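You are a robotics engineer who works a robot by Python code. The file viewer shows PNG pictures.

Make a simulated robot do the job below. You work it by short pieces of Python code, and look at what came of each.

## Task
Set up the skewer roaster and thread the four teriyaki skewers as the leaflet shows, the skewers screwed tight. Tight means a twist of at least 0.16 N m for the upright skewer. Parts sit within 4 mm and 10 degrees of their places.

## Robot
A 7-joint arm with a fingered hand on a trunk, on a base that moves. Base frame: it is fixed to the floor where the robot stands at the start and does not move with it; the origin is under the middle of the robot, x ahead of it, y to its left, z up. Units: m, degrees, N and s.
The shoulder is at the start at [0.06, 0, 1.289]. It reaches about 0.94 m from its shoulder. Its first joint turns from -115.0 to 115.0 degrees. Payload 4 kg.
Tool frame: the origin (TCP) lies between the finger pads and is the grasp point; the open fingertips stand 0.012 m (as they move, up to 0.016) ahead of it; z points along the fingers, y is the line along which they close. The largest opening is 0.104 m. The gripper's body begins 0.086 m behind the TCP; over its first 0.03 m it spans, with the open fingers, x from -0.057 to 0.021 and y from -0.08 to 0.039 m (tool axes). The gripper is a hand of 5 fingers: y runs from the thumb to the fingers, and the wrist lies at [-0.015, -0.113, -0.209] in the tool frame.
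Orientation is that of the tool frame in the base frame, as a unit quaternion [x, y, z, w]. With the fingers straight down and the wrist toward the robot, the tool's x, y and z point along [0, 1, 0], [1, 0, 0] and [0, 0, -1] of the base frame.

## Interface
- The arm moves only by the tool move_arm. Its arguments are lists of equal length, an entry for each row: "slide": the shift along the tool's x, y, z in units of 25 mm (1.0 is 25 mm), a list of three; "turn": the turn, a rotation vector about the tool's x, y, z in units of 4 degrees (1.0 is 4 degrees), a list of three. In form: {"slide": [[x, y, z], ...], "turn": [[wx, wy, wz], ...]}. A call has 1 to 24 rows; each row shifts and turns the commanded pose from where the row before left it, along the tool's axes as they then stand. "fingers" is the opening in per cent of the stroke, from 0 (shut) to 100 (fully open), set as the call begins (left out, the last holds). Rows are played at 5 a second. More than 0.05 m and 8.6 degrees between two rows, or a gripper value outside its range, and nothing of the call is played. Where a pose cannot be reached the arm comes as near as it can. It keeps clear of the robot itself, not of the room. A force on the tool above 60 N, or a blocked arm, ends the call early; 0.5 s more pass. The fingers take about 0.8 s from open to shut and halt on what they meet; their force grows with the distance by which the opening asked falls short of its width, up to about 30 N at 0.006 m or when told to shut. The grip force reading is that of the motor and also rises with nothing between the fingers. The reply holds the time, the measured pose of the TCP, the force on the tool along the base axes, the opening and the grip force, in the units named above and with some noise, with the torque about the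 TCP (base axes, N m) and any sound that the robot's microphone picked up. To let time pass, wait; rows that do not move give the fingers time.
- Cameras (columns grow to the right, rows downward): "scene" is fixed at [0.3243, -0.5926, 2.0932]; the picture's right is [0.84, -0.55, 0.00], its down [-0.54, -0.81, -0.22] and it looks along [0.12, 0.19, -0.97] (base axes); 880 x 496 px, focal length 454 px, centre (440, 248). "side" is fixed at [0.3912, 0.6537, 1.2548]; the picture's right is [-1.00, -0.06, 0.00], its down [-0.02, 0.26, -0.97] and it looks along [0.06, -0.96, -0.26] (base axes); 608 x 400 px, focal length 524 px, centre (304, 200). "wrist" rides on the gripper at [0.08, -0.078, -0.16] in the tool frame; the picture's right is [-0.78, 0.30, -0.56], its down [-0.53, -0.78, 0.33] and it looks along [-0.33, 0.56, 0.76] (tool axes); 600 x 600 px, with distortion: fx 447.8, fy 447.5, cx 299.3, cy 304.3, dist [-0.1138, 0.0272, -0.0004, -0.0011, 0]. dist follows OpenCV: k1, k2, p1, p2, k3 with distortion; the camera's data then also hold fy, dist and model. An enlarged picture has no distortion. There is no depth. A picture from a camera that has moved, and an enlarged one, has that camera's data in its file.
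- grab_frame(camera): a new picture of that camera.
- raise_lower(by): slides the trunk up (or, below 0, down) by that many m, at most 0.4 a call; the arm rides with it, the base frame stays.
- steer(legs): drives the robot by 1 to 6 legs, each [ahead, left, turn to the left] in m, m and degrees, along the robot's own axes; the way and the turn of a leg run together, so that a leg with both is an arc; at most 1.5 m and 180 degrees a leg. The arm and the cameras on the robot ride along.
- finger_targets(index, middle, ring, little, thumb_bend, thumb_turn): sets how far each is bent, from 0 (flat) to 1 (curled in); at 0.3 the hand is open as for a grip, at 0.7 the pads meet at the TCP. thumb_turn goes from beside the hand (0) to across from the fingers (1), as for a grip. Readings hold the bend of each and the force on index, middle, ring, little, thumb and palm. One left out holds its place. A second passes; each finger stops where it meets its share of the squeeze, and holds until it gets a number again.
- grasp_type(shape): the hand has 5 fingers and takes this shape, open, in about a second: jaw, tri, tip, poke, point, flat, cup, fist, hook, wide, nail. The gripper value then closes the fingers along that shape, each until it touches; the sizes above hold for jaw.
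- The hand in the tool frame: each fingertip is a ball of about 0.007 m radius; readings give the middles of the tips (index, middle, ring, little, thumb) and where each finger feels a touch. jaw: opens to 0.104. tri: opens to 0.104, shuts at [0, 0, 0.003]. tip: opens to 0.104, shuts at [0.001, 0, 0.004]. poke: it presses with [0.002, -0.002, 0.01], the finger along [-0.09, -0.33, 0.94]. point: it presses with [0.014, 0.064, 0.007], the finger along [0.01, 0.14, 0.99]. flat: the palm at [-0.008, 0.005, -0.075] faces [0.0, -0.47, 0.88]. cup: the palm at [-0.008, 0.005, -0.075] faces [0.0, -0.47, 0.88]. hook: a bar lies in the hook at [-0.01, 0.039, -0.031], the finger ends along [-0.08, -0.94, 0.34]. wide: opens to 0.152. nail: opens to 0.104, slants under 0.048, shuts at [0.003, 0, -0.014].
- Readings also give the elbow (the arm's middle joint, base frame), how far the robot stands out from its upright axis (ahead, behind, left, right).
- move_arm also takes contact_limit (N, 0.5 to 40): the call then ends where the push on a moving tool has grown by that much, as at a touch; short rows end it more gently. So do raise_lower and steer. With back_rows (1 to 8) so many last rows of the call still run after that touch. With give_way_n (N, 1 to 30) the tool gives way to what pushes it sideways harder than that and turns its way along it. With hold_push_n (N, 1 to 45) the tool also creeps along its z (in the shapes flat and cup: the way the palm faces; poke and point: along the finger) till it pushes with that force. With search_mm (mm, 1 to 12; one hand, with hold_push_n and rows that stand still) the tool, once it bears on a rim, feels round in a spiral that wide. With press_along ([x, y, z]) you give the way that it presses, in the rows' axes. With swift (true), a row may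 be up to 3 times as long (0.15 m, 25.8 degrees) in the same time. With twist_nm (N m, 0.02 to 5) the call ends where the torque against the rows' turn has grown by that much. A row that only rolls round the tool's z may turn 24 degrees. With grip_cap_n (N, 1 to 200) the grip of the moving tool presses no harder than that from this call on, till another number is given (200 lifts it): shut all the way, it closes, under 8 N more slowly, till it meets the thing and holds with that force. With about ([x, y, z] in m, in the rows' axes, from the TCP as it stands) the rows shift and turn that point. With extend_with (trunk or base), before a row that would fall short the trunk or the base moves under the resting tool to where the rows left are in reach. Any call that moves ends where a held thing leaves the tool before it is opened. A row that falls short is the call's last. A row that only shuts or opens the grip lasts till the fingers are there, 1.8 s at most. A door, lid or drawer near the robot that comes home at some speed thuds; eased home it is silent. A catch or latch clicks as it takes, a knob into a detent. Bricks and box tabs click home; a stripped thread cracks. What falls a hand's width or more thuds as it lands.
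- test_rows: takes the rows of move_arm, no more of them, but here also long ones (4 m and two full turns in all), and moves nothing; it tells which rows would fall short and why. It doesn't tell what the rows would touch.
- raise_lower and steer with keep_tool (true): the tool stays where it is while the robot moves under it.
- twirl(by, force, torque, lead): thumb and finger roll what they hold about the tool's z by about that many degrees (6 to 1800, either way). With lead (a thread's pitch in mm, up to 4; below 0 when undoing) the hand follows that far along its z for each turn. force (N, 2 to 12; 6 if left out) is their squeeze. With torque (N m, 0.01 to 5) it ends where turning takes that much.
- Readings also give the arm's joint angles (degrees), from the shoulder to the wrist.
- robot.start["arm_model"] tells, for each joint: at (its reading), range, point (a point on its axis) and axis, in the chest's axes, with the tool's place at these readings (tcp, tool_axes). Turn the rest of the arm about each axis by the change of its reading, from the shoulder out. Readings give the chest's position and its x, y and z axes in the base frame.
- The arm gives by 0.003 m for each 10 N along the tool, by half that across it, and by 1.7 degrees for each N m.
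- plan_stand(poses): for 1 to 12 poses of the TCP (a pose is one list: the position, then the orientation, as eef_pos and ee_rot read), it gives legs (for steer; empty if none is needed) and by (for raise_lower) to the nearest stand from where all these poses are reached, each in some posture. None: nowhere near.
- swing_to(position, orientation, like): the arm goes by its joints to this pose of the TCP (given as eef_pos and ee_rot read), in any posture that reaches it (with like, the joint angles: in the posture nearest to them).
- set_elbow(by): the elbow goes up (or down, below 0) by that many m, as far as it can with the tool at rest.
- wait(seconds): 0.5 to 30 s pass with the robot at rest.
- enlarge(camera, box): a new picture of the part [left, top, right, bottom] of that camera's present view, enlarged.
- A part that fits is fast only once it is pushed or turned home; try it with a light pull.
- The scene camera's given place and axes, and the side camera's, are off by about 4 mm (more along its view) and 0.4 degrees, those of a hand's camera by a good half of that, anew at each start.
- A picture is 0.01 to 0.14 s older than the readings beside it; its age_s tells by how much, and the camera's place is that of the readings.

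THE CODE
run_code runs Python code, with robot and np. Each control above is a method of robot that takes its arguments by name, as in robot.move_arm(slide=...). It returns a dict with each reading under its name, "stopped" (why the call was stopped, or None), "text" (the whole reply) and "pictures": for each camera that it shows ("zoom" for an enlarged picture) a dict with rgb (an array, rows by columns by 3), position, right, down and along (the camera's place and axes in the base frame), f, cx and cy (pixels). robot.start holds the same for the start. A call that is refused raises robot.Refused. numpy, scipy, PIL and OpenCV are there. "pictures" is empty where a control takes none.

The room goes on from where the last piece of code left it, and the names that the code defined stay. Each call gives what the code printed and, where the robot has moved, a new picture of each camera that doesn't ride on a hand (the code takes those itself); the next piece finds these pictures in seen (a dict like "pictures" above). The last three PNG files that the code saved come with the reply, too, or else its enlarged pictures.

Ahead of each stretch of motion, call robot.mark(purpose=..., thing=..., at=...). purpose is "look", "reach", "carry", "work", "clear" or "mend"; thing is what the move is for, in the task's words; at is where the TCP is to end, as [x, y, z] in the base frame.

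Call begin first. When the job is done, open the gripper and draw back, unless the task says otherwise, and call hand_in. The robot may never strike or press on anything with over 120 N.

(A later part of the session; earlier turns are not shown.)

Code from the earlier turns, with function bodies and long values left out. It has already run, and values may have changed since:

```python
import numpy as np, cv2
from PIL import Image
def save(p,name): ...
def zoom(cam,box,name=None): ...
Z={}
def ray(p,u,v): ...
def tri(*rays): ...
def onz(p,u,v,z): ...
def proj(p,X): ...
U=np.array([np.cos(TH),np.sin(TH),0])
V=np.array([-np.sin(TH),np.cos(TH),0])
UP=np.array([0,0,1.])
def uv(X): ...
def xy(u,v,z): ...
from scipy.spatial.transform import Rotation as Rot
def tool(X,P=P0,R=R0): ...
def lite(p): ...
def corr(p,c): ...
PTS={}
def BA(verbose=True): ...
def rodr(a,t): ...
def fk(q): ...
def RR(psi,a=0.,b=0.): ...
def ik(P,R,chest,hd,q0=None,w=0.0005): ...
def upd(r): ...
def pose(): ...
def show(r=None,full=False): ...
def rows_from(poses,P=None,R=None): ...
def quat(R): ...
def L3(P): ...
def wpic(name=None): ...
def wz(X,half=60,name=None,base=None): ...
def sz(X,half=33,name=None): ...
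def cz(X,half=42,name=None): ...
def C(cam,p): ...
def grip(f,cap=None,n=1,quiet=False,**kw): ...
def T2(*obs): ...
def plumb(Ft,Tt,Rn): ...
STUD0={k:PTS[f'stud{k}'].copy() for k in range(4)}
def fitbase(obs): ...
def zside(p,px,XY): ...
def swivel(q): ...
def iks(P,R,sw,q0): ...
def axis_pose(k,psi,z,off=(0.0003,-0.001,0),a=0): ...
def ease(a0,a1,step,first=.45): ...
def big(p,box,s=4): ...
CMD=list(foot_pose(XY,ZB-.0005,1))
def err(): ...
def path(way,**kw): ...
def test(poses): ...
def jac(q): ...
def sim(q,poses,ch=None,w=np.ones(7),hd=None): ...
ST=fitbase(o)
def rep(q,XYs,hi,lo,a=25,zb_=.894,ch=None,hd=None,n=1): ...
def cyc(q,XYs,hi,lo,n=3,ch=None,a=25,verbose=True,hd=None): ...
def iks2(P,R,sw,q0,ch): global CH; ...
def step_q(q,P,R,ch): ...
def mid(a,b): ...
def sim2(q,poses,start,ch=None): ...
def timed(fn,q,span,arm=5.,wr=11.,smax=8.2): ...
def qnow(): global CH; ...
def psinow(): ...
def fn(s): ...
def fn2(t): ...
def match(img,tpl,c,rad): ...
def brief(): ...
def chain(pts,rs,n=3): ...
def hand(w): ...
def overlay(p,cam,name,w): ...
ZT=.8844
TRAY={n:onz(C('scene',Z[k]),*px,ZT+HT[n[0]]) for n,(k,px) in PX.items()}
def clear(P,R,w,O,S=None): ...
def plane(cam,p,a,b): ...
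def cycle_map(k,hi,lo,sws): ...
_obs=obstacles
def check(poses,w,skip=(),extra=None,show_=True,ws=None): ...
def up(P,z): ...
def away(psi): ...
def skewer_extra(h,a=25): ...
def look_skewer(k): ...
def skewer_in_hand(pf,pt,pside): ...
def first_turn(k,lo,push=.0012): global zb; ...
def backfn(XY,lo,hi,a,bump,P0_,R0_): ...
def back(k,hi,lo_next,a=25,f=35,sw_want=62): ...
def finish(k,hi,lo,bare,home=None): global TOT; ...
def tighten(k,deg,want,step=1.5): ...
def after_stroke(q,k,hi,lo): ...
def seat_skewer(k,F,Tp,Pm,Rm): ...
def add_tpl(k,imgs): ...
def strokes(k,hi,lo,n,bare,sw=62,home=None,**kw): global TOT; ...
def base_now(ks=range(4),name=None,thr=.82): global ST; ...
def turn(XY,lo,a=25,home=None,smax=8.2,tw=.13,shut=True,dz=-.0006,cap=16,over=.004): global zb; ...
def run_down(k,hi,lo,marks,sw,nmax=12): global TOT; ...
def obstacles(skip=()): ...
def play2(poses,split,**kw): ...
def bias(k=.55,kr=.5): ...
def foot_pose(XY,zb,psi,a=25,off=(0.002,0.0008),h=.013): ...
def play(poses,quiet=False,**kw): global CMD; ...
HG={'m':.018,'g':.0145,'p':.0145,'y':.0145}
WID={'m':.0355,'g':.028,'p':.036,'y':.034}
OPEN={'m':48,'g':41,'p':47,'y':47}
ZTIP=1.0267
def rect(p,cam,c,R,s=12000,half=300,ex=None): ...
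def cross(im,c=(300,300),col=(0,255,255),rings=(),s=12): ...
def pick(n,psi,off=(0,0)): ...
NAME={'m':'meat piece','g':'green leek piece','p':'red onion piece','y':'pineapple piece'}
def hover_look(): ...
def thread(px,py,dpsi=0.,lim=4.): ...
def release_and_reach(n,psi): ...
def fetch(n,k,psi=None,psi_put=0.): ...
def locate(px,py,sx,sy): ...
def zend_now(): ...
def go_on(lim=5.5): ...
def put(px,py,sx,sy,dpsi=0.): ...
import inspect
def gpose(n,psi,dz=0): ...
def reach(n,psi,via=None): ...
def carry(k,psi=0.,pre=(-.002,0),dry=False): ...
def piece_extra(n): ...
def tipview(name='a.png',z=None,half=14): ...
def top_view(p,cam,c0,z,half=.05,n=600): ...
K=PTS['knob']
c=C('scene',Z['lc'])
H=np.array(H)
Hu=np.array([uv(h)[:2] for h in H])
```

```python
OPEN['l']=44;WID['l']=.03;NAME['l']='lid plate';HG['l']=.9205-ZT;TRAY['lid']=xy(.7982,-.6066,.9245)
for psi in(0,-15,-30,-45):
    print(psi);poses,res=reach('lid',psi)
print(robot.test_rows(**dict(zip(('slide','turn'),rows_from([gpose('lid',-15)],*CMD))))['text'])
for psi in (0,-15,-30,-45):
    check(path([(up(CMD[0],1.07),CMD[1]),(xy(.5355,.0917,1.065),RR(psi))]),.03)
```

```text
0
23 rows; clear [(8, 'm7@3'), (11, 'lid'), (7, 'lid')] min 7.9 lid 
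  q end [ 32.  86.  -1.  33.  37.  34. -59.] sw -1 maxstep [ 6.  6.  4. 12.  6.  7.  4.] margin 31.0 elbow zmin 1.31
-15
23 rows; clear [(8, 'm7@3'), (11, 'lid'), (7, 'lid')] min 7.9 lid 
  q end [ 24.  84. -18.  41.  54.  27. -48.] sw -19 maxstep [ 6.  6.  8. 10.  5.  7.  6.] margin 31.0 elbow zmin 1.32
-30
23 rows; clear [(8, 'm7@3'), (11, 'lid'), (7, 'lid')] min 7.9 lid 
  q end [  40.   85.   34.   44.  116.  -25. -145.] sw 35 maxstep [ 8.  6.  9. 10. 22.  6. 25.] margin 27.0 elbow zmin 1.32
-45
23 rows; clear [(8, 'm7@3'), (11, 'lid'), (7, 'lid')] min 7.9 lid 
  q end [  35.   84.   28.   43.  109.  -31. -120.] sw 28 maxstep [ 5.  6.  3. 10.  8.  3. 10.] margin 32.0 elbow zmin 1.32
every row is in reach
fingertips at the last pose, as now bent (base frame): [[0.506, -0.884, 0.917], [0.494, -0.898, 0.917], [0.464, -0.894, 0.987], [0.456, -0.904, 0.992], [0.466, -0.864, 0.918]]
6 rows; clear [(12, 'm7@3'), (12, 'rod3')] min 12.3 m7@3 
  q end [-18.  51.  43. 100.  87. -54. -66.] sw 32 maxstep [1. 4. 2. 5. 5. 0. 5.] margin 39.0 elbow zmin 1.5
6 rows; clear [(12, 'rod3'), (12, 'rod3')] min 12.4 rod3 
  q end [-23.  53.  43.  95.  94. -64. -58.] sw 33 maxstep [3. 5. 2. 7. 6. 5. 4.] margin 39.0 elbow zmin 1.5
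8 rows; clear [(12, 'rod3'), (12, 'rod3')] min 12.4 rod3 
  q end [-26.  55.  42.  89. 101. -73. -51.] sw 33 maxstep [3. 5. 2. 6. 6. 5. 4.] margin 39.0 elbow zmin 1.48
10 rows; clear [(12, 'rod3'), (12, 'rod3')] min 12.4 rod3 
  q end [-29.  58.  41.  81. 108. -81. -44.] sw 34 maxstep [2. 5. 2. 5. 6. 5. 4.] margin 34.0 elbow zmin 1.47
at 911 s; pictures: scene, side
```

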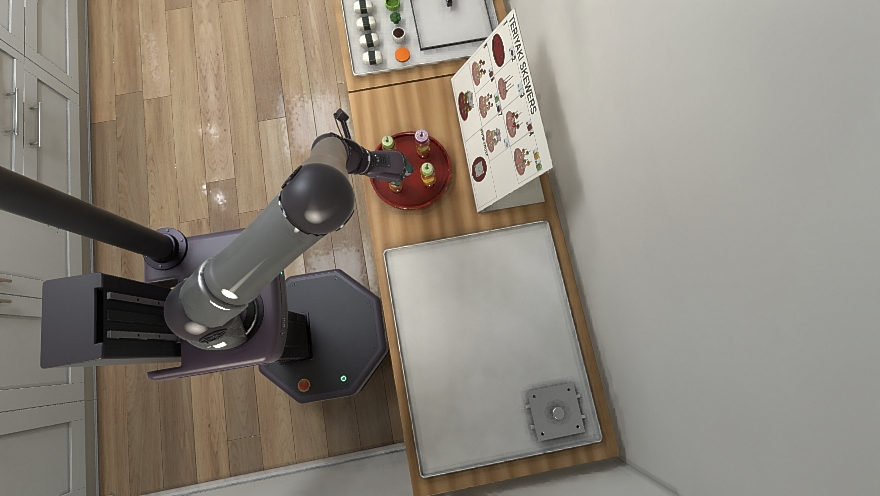

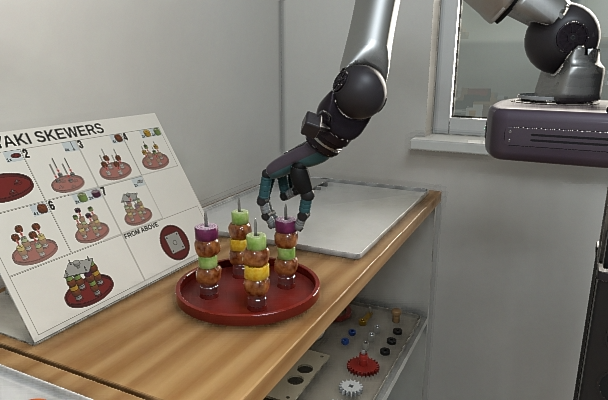

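```python
n='lid';psiL=-3.
r=release_and_reach(n,psiL);assert not r['stopped']
Z['wl']=wpic('c.png')
p=wz(TRAY['lid'],110,base=Z['wl']);a=cross(rect(p,'wrist',TRAY['lid'],RR(psinow())),rings=(15,))
Z['ls2']=sz(TRAY['lid']-[0,0,.008],16);b=Z['ls2']['rgb'].copy();cross(b,proj(C('side',Z['ls2']),TRAY['lid']))
Image.fromarray(np.hstack([a,cv2.resize(b,(912,600),interpolation=cv2.INTER_CUBIC)])).save('a.png')
print(np.round(tool(TRAY['lid'],*pose())*1000,1),r['fingertips'])
```

```text
23 rows; clear [(4, 'p1@3'), (4, 'p1@3'), (11, 'lid'), (7, 'lid')] min 4.3 p1@3 
  q end [ 31.  85.  -4.  35.  40.  32. -57.] sw -4 maxstep [ 6.  6.  5. 11.  6.  7.  4.] margin 31.0 elbow zmin 1.31
t 919.0 psi -3 F [0.1, 0.4, 0.8] Mz 0.0 err [ 2.4  2.7 -1.7] q [ 30.  85.  -3.  36.  40.  31. -57.] sw -3 elbow z 1.3137  
[-2.8 -1.8  1.3] [[0.0089, 0.0309, 0.0037], [-0.0092, 0.0326, 0.0044], [-0.0253, -0.0073, -0.0562], [-0.037, -0.0088, -0.062], [0.0004, -0.0327, 0.0024]]
at 919 s; pictures: scene, side, b.png, c.png, a.png
```

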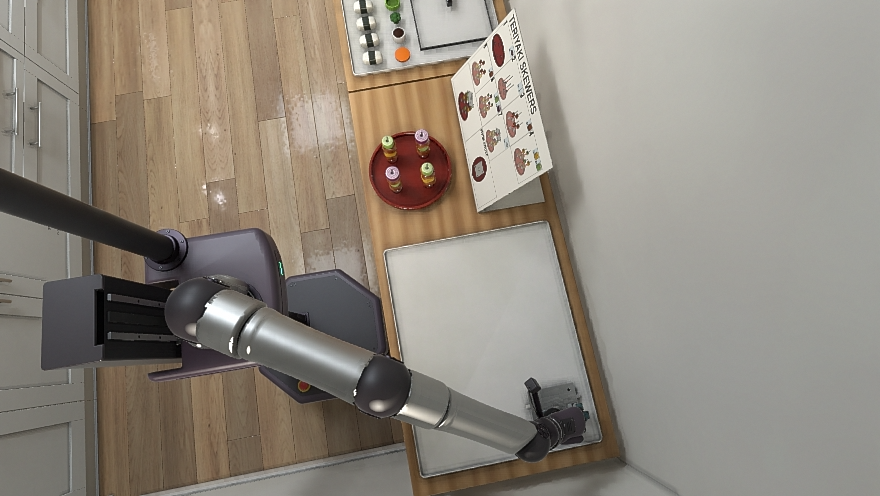

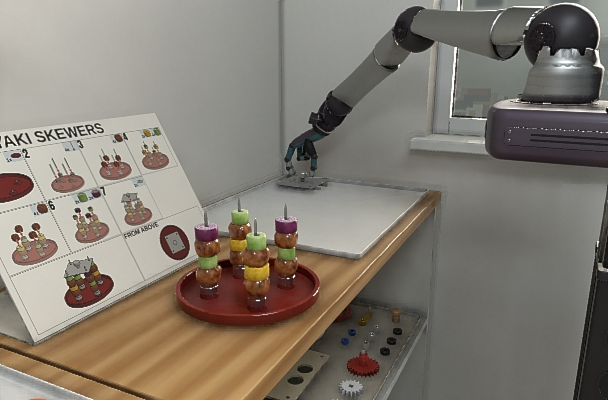

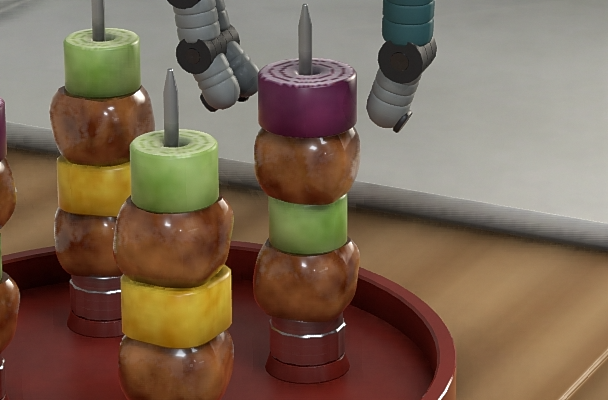

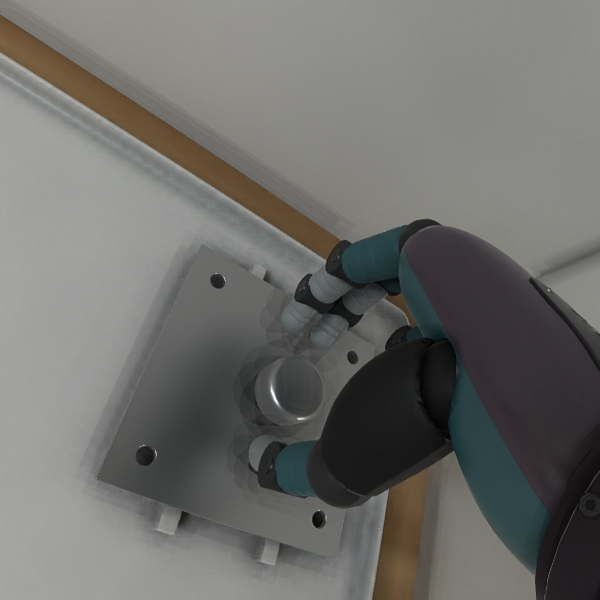

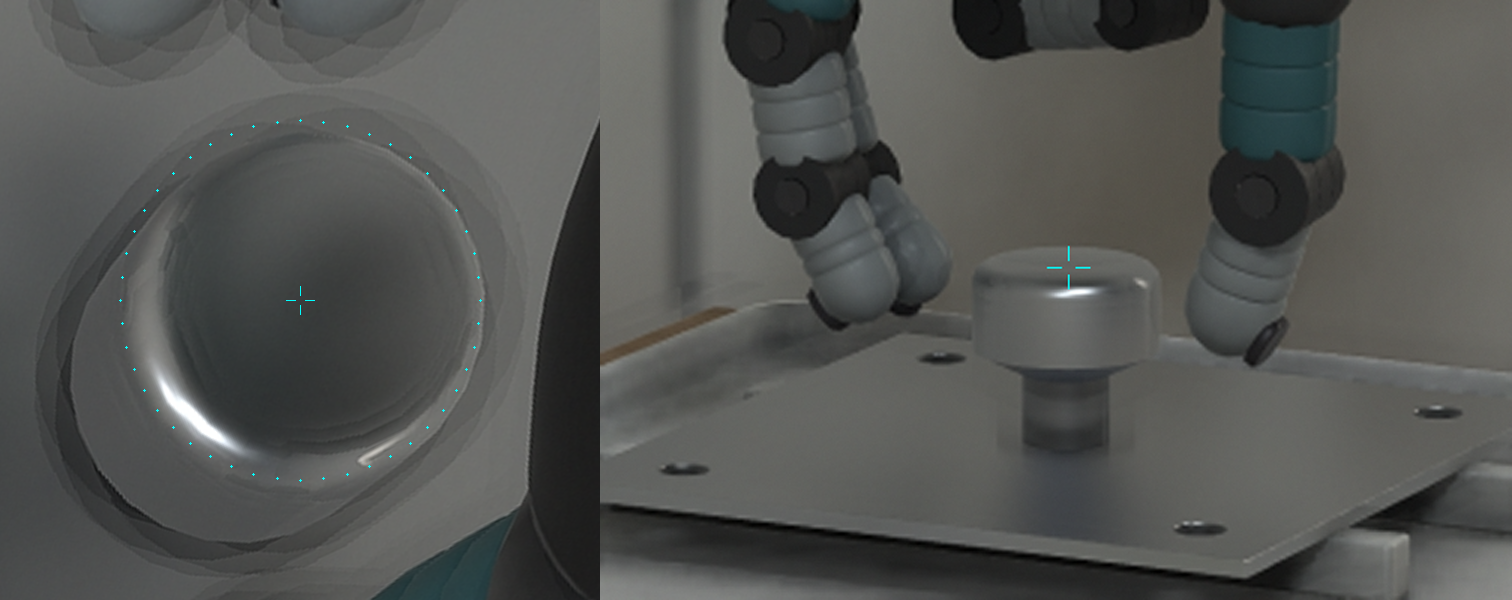

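```python
bias(.7,.35)
Pg,Rg=gpose('lid',psiL);Pg=Pg+Rg[:,0]*-.0012+Rg[:,1]*.0007
robot.mark(purpose='reach',thing='lid plate',at=L3(Pg))
play([(Pg+[0,0,.003],Rg),(Pg+[0,0,.0005],Rg),(Pg,Rg)],fingers=38,quiet=True)
r=grip(0,cap=15,n=3,quiet=True);P,R=pose()
print('grip w',r['width'],'ff',r['finger forces'],'F',r['mean force'],'M',r['moment'],'knob top in tool',np.round(tool(TRAY['lid'],P,R)*1000,1),'touch',r['touch']);brief()
def holes_view(c,ang,name='a.png'):
    """c: middle of the plate's top; ang: its heading from U"""
    base=wpic();Rp=RR(ang);ims=[];out=[]
    for sx_,sy_ in((1,-1),(1,1),(-1,1),(-1,-1)):
        X=c+Rp[:,0]*.045*sx_+Rp[:,1]*.045*sy_;p=wz(X,50,base=base);out.append((X,p))
        ims.append(cross(rect(p,'wrist',X,RR(0),s=15000,half=150),rings=()))
    Image.fromarray(np.hstack(ims)).save(name);return out
HV=holes_view(xy(.7982,-.6075,.8967),1.27);PG,RG=P,R
```

```text
grip w 0.022 ff [6.8, 5.1, 0.1, 0.0, 11.3, 0.1] F [0.02, -0.19, 0.1] M [0.0, 0.02, -0.02] knob top in tool [ 2.7  0.4 -4.4] touch [[0.0072, 0.0135, 0.0043], [-0.0054, 0.0133, 0.0046], None, None, [0.0002, -0.0135, 0.0021]]
t 922.2 psi -3 F [-0.2, -1.3, -0.2] Mz -0.02 err [-0.6 -1.4 -0.4] q [ 31.  86.  -3.  35.  40.  31. -57.] sw -3 elbow z 1.3076
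at 922 s; pictures: scene, side, a.png
```

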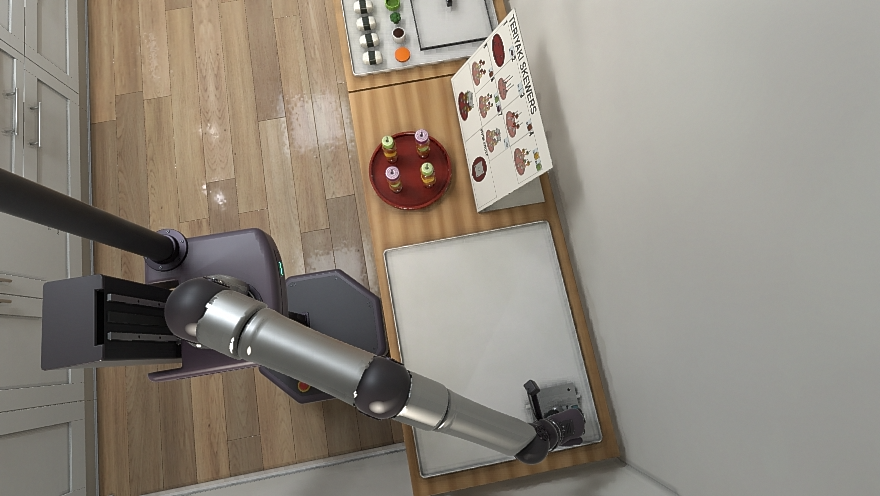

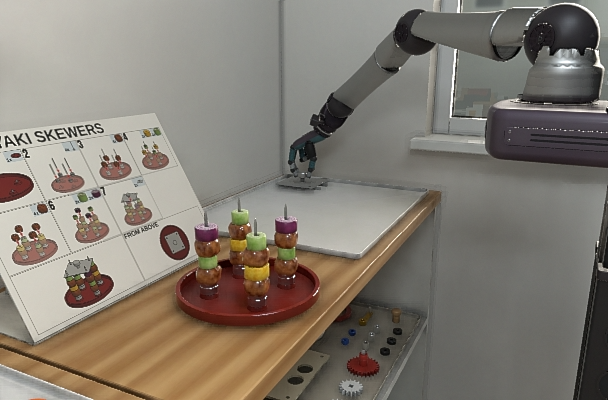

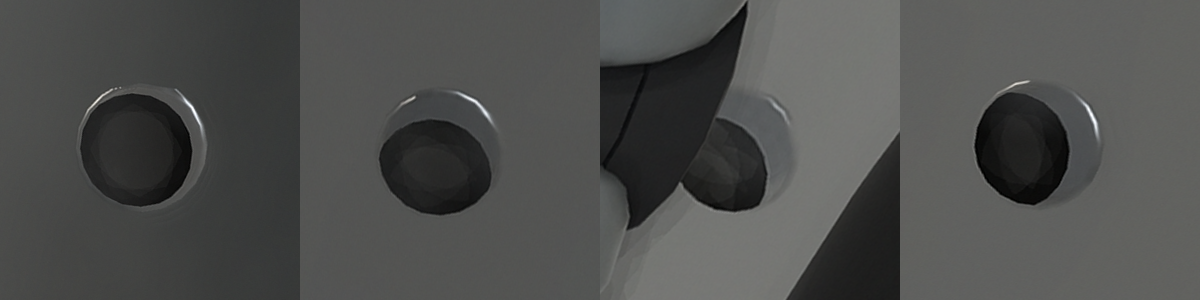

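```python
Cl=xy(.7983,-.6068,.8967);Rl=RR(1.35)
cT=tool(Cl,PG,RG);RT=RG.T@Rl;print('lid in tool',np.round(cT*1000,1),np.round(Rot.from_matrix(RT).as_rotvec(degrees=True),2))
SC=np.mean([ST[k] for k in range(4)],0);d=(ST[1]-ST[0])+(ST[2]-ST[3]);a1=np.degrees(np.arctan2(d@V,d@U));d=(ST[0]-ST[3])+(ST[1]-ST[2]);a2=np.degrees(np.arctan2(d@V,d@U))-90;SA=(a1+a2)/2;print(uv(SC),a1,a2)
def lidpose(ztop):
    R=RR(SA)@RT.T;return up(SC,ztop)-R@cT,R
Ph,Rh=lidpose(ZTIP+.003+.008)
bias(.3,.3);P,R=CMD
way=[(up(P,.975),R,.02),(xy(.60,-.13,Ph[2]+.018),Rh),(up(Ph,Ph[2]+.018),Rh),(Ph,Rh,.01)]
poses=path(way,vmax=.036,blend=[.035,.07,.015],v0=.005,v1=.003,acc=.008)
g=np.linspace(-.056,.056,15);EX=np.array([[*(cT+RT@np.array([a,b,.0015])),.002] for a in g for b in g])
res,qs=check(poses,.03,skip=('lid',),extra=EX);print([(int(c*1000),n) for c,n in res],len(poses))
```

```text
lid in tool [ 2.4  0.5 23.4] [-0.1  -0.06 -4.2 ]
[0.5355 0.0917 0.9013] -0.051582053249622783 -0.2230432206410029
29 rows; clear [(14, 'rod1'), (7, 'rod1')] min 7.8 rod1 
  q end [-37.  44.  18.  99. 103. -42. -65.] sw 12 maxstep [7. 5. 2. 9. 8. 5. 3.] margin 34.0 elbow zmin 1.32
[(29, 'trayrim'), (34, 'trayrim'), (45, 'trayrim'), (60, 'trayrim'), (72, 'trayrim'), (84, 'trayrim'), (98, 'trayrim'), (111, 'trayrim'), (125, 'trayrim'), (139, 'trayrim'), (153, 'trayrim'), (167, 'trayrim'), (180, 'trayrim'), (162, 'trayrim'), (150, 'trayrim'), (136, 'leaflet'), (122, 'leaflet'), (115, 'leaflet'), (115, 'g4@2'), (86, 'rod2'), (56, 'rod2'), (30, 'rod2'), (25, 'rod2'), (25, 'rod2'), (25, 'rod3'), (25, 'rod0'), (21, 'rod0'), (14, 'rod1'), (7, 'rod1')] 29
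at 922 s; pictures: none, as the robot has not moved
```

```python
poses=path(way,vmax=.046,blend=[.035,.07,.015],v0=.006,v1=.003,acc=.011);print(len(poses))
res,qs=check(poses,.03,skip=('lid',),extra=EX)
robot.mark(purpose='carry',thing='lid plate',at=L3(Ph))
r=play(poses,quiet=True);brief();print(r['width'],r['finger forces'],r['moment'])
P,R=pose();Cn=P+R@cT;print('lid middle - studs',np.round(uv(Cn-up(SC,ZTIP))*1000,1))
HV=holes_view(up(SC,Cn[2]),SA);PH,RH=P,R
Z['lh']=sz(up(SC,1.03),45,'b.png');wpic('c.png');
```

```text
24
24 rows; clear [(7, 'rod1')] min 7.8 rod1 
  q end [-38.  44.  18.  99. 103. -42. -65.] sw 12 maxstep [ 8.  6.  3. 11. 10.  6.  4.] margin 34.0 elbow zmin 1.32
t 928.2 psi -5 F [0.1, -0.8, -3.8] Mz 0.0 err [-1.7 -0.  -0.6] q [-36.  44.  20.  99. 101. -43. -64.] sw 14 elbow z 1.5387  
0.0197 [7.4, 6.1, 0.0, 0.0, 11.9, 0.1] [0.01, -0.02, 0.0]
lid middle - studs [-1.7 -0.  10.4]
at 928 s; pictures: scene, side, a.png, b.png, c.png
```

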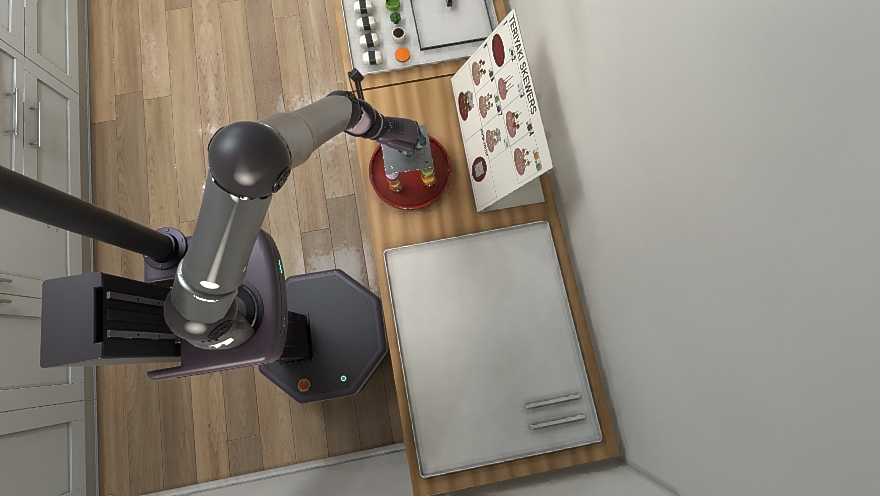

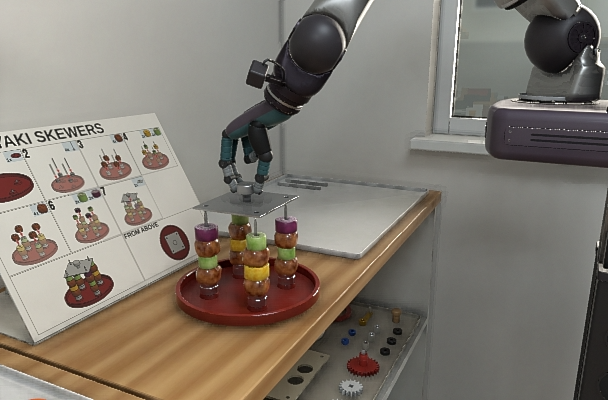

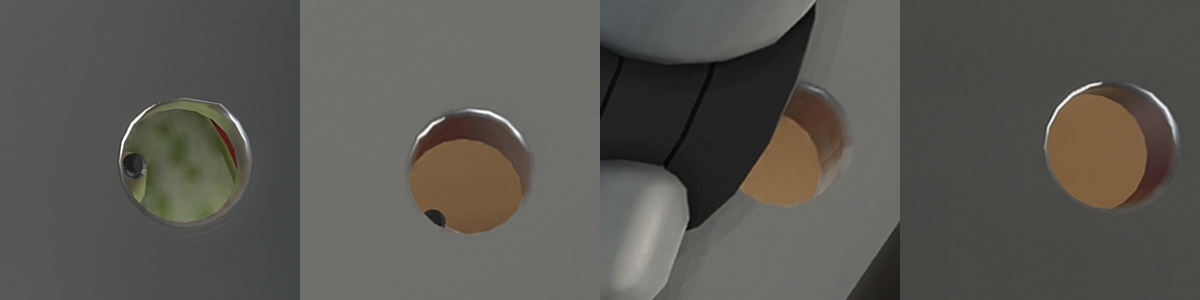

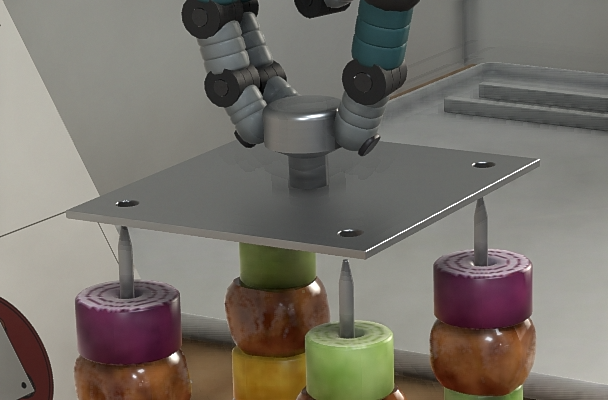

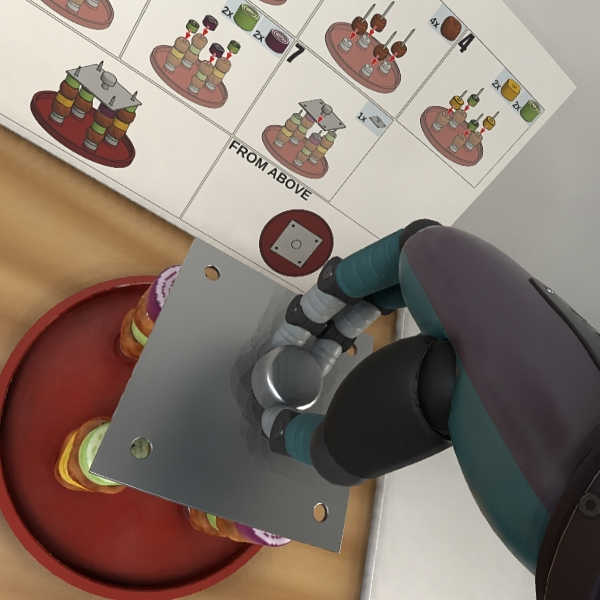

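```python
Z['lsc']=cz(up(SC,1.037),30,'a.png')
ims=[];SV=[]
for k in(0,1,3):
    X=up(ST[k],1.033);p=sz(X,14);SV.append(p);im=p['rgb'].copy();cross(im,proj(C('side',p),up(ST[k],ZTIP)));ims.append(im)
    print(k,proj(C('side',p),up(ST[k],ZTIP)),proj(C('side',p),up(ST[k],1.037)))
Image.fromarray(np.hstack(ims)).save('b.png')
```

```text
0 [310.3059 264.8255] [308.1153 167.7535]
1 [312.5003 263.9353] [308.0292 171.3134]
3 [308.4139 255.5206] [307.8224 167.6452]
at 928 s; pictures: a.png, b.png
```

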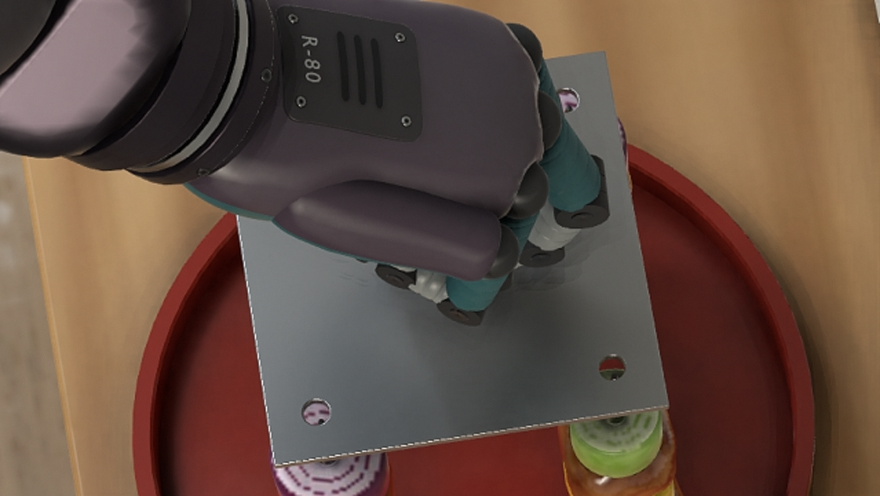

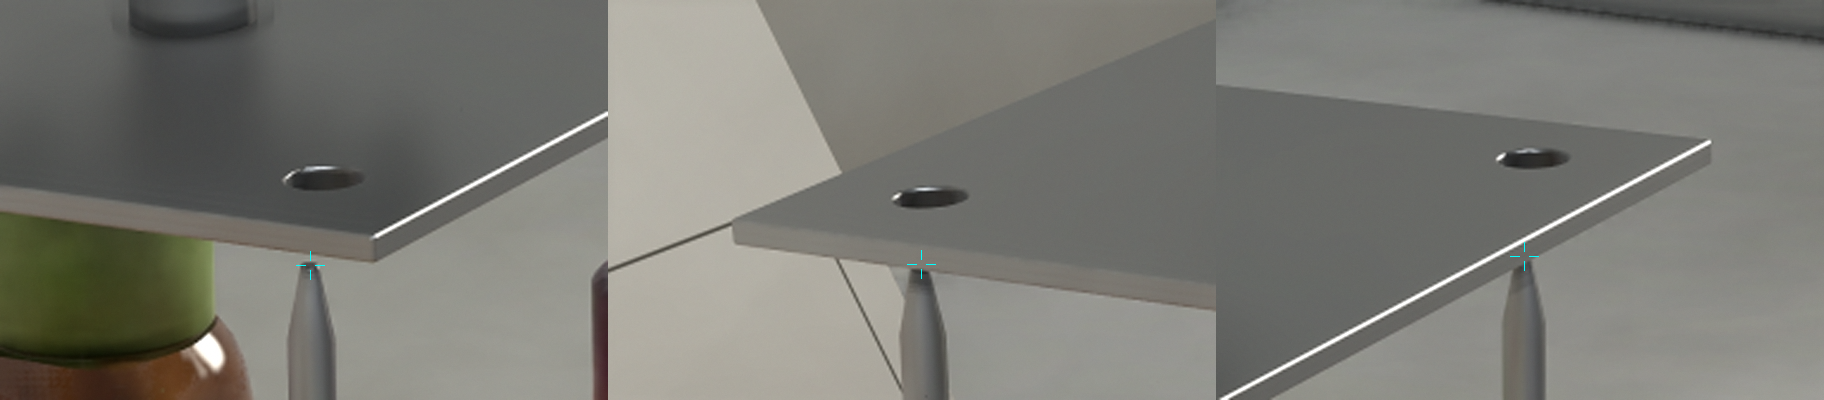

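```python
from scipy.optimize import least_squares
HL={0:(1,-1),1:(1,1),2:(-1,1),3:(-1,-1)}
def wray(i,px,py):
    X,p=HV[i];Y=X-(px-150)/15000*V-(py-150)/15000*U;o=C('wrist',p)['position'];return o,(Y-o)/np.linalg.norm(Y-o)
obs=[(0,'w',wray(0,186,162)),(1,'w',wray(1,171,171)),(2,'w',wray(2,191,143)),(3,'w',wray(3,212.5,146))]
obs+=[(k,'s',ray(C('side',p),*px)) for k,p,px in zip((0,1,3),SV,((323,178),(322.5,196.5),(317,158)))]
obs+=[(k,'c',ray(C('scene',Z['lsc']),*px)) for k,px in((3,(316.5,411.5)),(2,(612,367.5)),(1,(567,100)))]
tips=[(0,wray(0,134,165)),(1,wray(1,135,218))]
def lidm(x): return up(SC,1.037)+x[:3],Rot.from_rotvec(x[3:6]).as_matrix()@RR(SA)
def f(x):
    c,R=lidm(x);o_=[]
    for k,cam,(o,d) in obs:
        X=c+R@np.array([*HL[k],0])*.045;o_+=list(np.cross(X-o-(x[6:9] if cam=='w' else 0),d))
    for k,(o,d) in tips: o_+=list(np.cross(up(ST[k],ZTIP)-o-x[6:9],d))
    return np.r_[o_,x[6:9]*.1]*1000
s=least_squares(f,np.zeros(9),x_scale=1e-3);c,R=lidm(s.x)
print('rms',np.sqrt(np.mean(s.fun**2)).round(2),'middle',np.round(uv(c-up(SC,ZTIP))*1000,1),'rot about U,V,z',np.round(np.degrees(uv(s.x[3:6])),2),'wrist off',np.round(uv(s.x[6:9])*1000,1))
for k in range(4): print(k,np.round(uv(c+R@np.array([*HL[k],0])*.045-up(ST[k],ZTIP))*1000,1))
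cT2=tool(c,PH,RH);RT2=RH.T@R;print(np.round(cT2*1000,1),np.round(Rot.from_matrix(RT2).as_rotvec(degrees=True),2))
LID=(c,R)
```

```text
rms 0.11 middle [-0.8 -1.2  9.2] rot about U,V,z [-1.34  1.1   0.2 ] wrist off [-0.2  0.6 -2.4]
0 [-1.1 -1.3  9. ]
1 [-1.1 -1.2  7.3]
2 [-0.6 -1.1  9.4]
3 [-0.6 -1.3 11.1]
[ 1.3  1.4 24.6] [ 1.11 -1.48 -4.61]
at 928 s; pictures: none, as the robot has not moved
```

```python
zt=[]
for k,px in((0,(348,333)),(1,(127,296)),(3,(483,263))):
    o,d=ray(C('side',Z['lh']),*px);X,e=tri((o,d),(ST[k],UP));zt.append(X[2])
print('tops',np.round(zt,4));ZS=max(zt)
c,R=LID;dR=RR(SA)@R.T
def lid_cmd(t,z):
    Q=Rot.from_rotvec(t*Rot.from_matrix(dR).as_rotvec()).as_matrix();cc=c+t*(up(SC,c[2])-c);cc[2]=z
    return cc+Q@(C0[0]-c),Q@C0[1]
C0=[CMD[0].copy(),CMD[1].copy()]
zs=[c[2]-.0005,c[2]-.0015,c[2]-.003,c[2]-.005]+list(np.linspace(c[2]-.0075,ZS+.003+.004,7))+[ZS+.003+.002,ZS+.003+.0005,ZS+.003-.001]
poses=[lid_cmd(t,z) for t,z in zip([.5,.9]+[1]*20,zs)]
print(np.round(zs,4))
robot.mark(purpose='carry',thing='lid plate',at=L3(poses[-1][0]))
r=play(poses,contact_limit=4.5,quiet=True);brief();print(r['stopped'],r['finger forces'],r['moment'])
P,R_=pose();print('lid middle',np.round(uv(P+R_@cT2-up(SC,ZS+.003))*1000,1))
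Z['lh2']=sz(up(SC,1.01),45,'b.png');cz(up(SC,1.01),30,'a.png');
```

```text
tops [1.0016 1.0008 1.0012]
[1.0354 1.0344 1.0329 1.0309 1.0284 1.0251 1.0218 1.0185 1.0152 1.0119
 1.0086 1.0066 1.0051 1.0036]
t 931.3 psi -5 F [0.0, -0.2, -3.3] Mz -0.01 err [-1.4 -0.5  0.9] q [-37.  48.  18. 100.  94. -41. -56.] sw 13 elbow z 1.5234  
None [8.9, 5.7, 0.1, 0.0, 13.4, 0.1] [-0.01, 0.03, -0.01]
lid middle [ 0.3 -0.5  0.5]
at 931 s; pictures: scene, side, b.png, a.png
```

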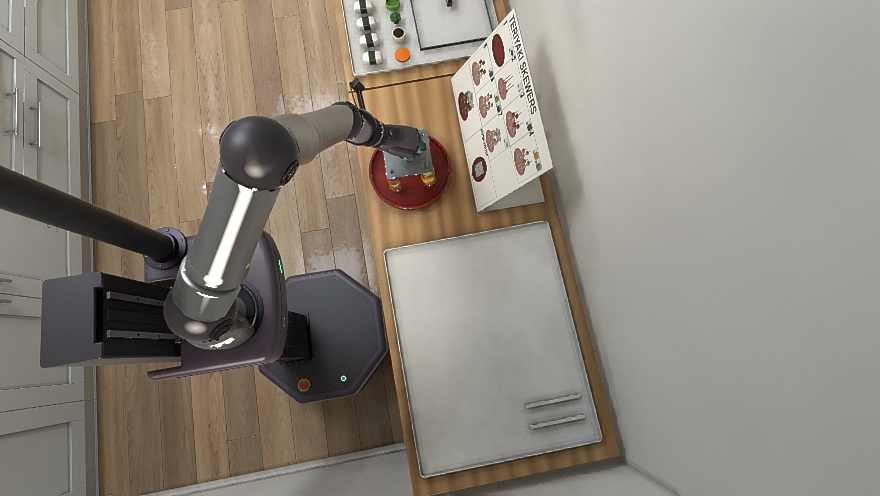

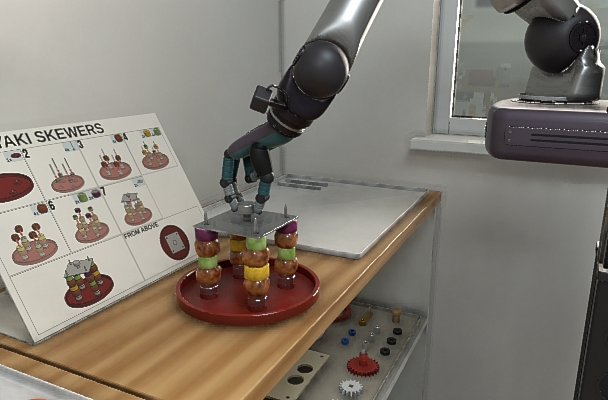

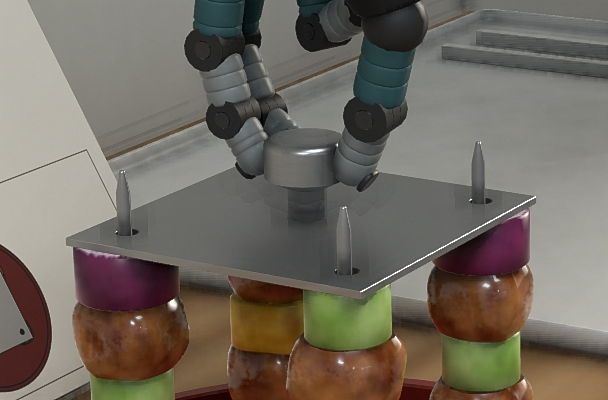

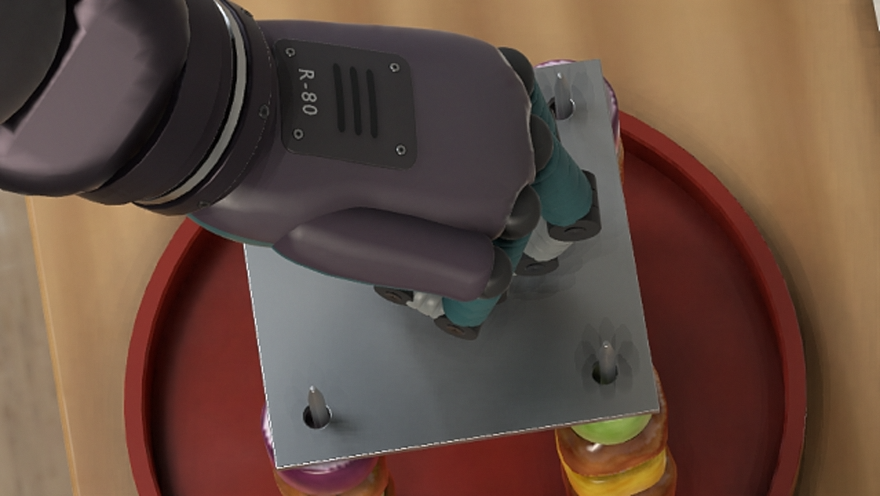

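```python
P,R=CMD
poses=[(P-[0,0,dz],R) for dz in(.001,.002,.003)]
robot.mark(purpose='carry',thing='lid plate',at=L3(poses[-1][0]))
r=play(poses,contact_limit=2.5,quiet=True);brief()
P,R_=pose();print('lid middle',np.round(uv(P+R_@cT2-up(SC,ZS+.003))*1000,1))
P,R=CMD
way=[(up(P,1.075),R,.025),(xy(.42,-.12,1.12),RR(-8))]
poses=path(way,vmax=.04,blend=[.03],v0=.008,v1=.005);check(poses,.05,skip=('lid',))
```

```text
t 932.4 psi -5 F [0.1, -0.2, -1.6] Mz -0.02 err [-1.1 -0.1  0. ] q [-37.  48.  18. 100.  94. -41. -56.] sw 13 elbow z 1.5201 stopped in row 3: the force on the tool changed by as much as was asked; the commanded pose now lies on the row's line, as far along as the tool got 
lid middle [ 0.5 -0.2  0.3]
10 rows; clear [] min 24.9 rod2 
  q end [-24.   9.  18. 141.  96. -30. -55.] sw 3 maxstep [2. 5. 1. 7. 3. 2. 3.] margin 11.0 elbow zmin 1.53
at 932 s; pictures: scene, side
```

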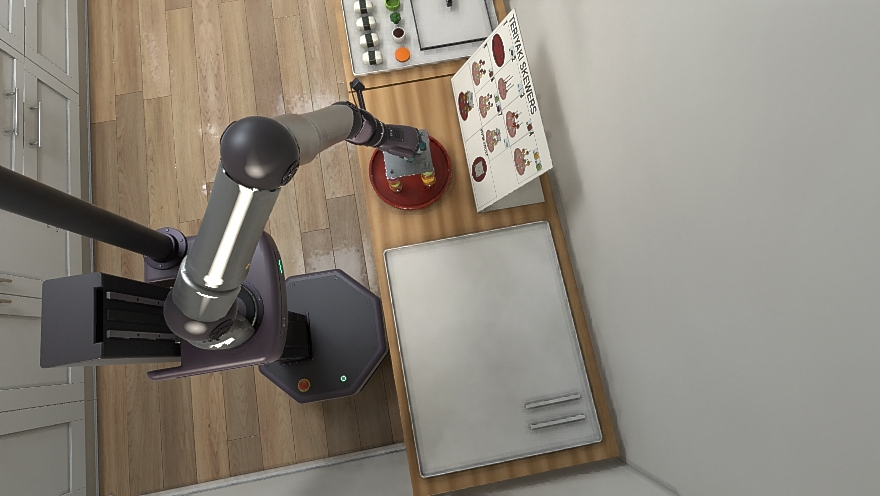

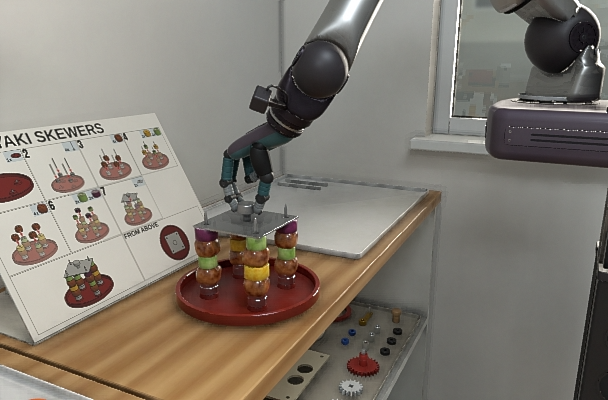

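```python
base=wpic();Z['leaf_final']=zoom('wrist',[15,40,165,190],'c.png')
P,R=CMD;Pe=xy(.52,-.16,1.14)
way=[(up(P,1.085),R,.025),(Pe,RR(-8))]
poses=[(P,R)]*2+path(way,vmax=.04,blend=[.03],v0=.008,v1=.005);res,qs=check(poses,.104,skip=('lid',))
assert min(res)[0]>.008
robot.mark(purpose='clear',thing='lid plate',at=L3(Pe))
r=play(poses,fingers=100,quiet=True);brief();print(r['width'])
del TRAY['lid']
Z['fin']=sz(up(SC,.96),72,'b.png');Z['finc']=cz(up(SC,.95),50,'a.png')
```

```text
13 rows; clear [] min 23.2 rod2 
  q end [-10.  13.  13. 129. 101. -21. -78.] sw 3 maxstep [4. 4. 2. 5. 3. 4. 4.] margin 23.0 elbow zmin 1.52
t 936.8 psi -8 F [0.1, 0.2, -0.1] Mz 0.01 err [-0.2 -0.8 -1.4] q [ -9.  14.  15. 129.  99. -21. -76.] sw 3 elbow z 1.6273  
0.1018
at 937 s; pictures: scene, side, c.png, b.png, a.png
```

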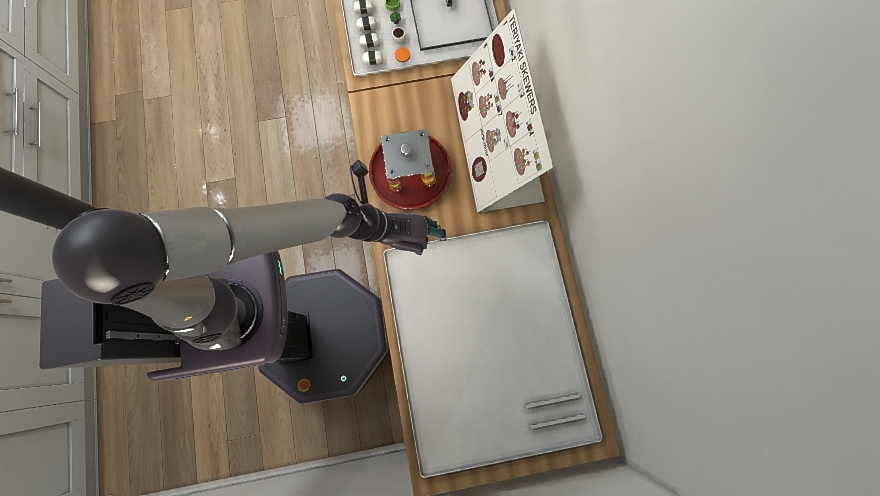

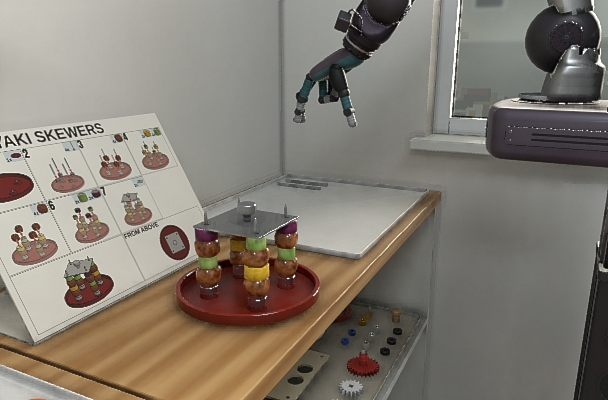

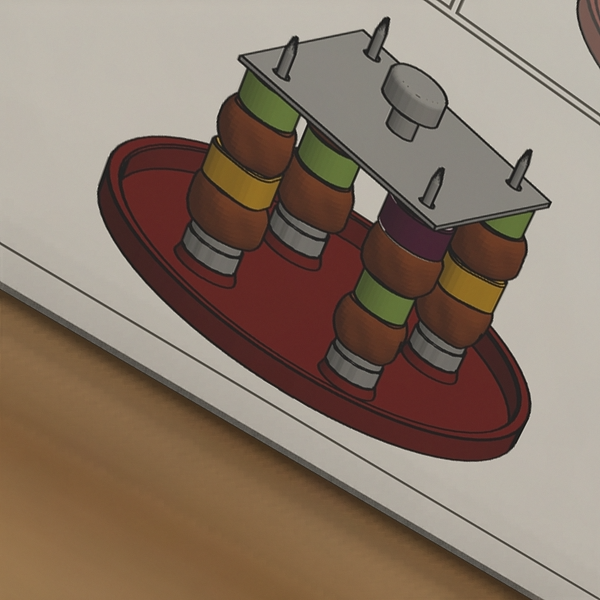

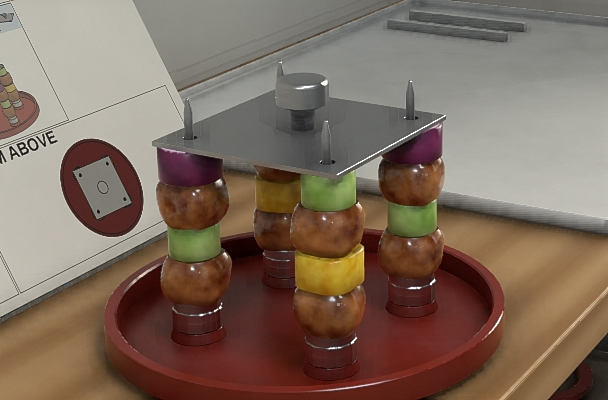

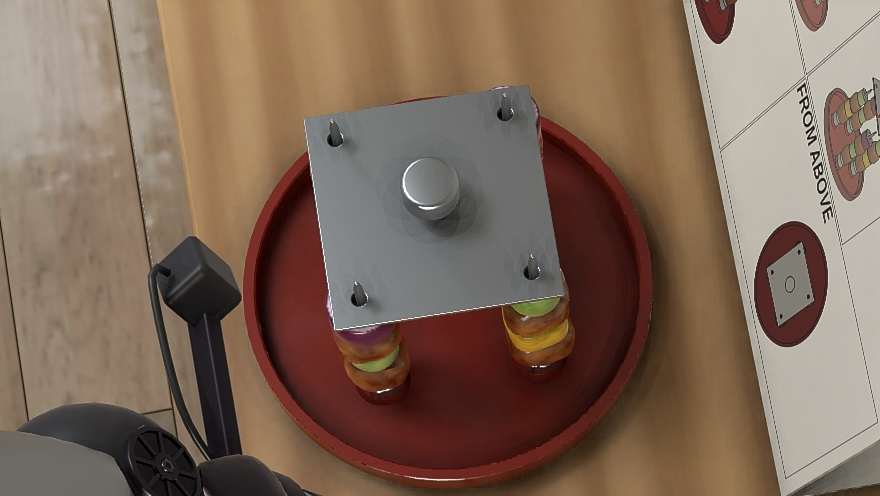

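```python
tipview('a.png')
print('\nbase offset',np.round(uv(np.mean([ST[k]-STUD0[k] for k in range(4)],0))*1000,1))
c=C('scene',Z['finc'])
for k,px in((0,(335,139)),(1,(506,113)),(2,(532,272)),(3,(359,298))):
    print(k,np.round(uv(onz(c,*px,ZS+.003)-up(ST[k],ZS+.003))*1000,1))
sz(up(SC,1.0),38,'b.png');
```

```text
side 0 px/mm 9.7; side 1 px/mm 9.3; side 2 px/mm 8.4; side 3 px/mm 8.8; scene 0 px/mm 6.3; scene 1 px/mm 6.3; scene 2 px/mm 6.4; scene 3 px/mm 6.4; 
base offset [-1.8  1.9  0. ]
0 [-1.3  0.8  0. ]
1 [-0.6  0.8  0. ]
2 [-0.9  0.4  0. ]
3 [-1.1  0.8  0. ]
at 937 s; pictures: a.png, b.png
```

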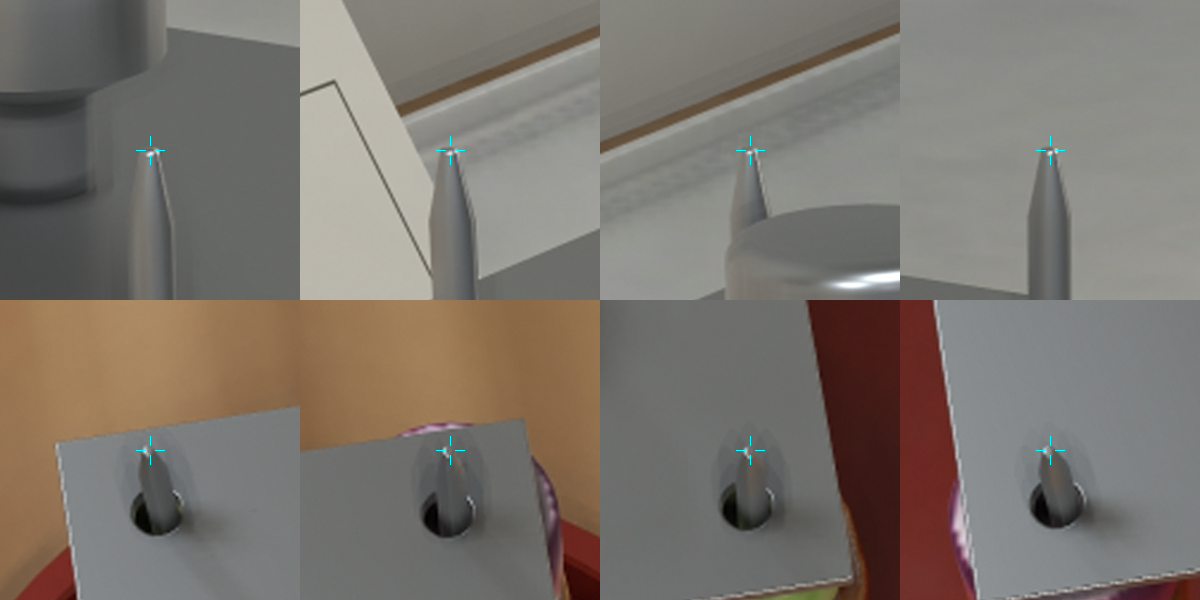

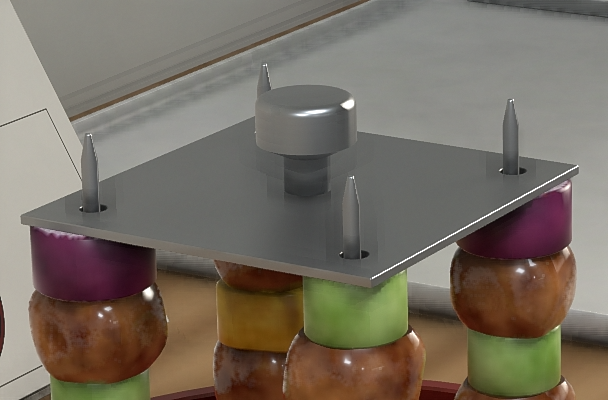

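Request:
hand_in()

```text
Handed in.
```

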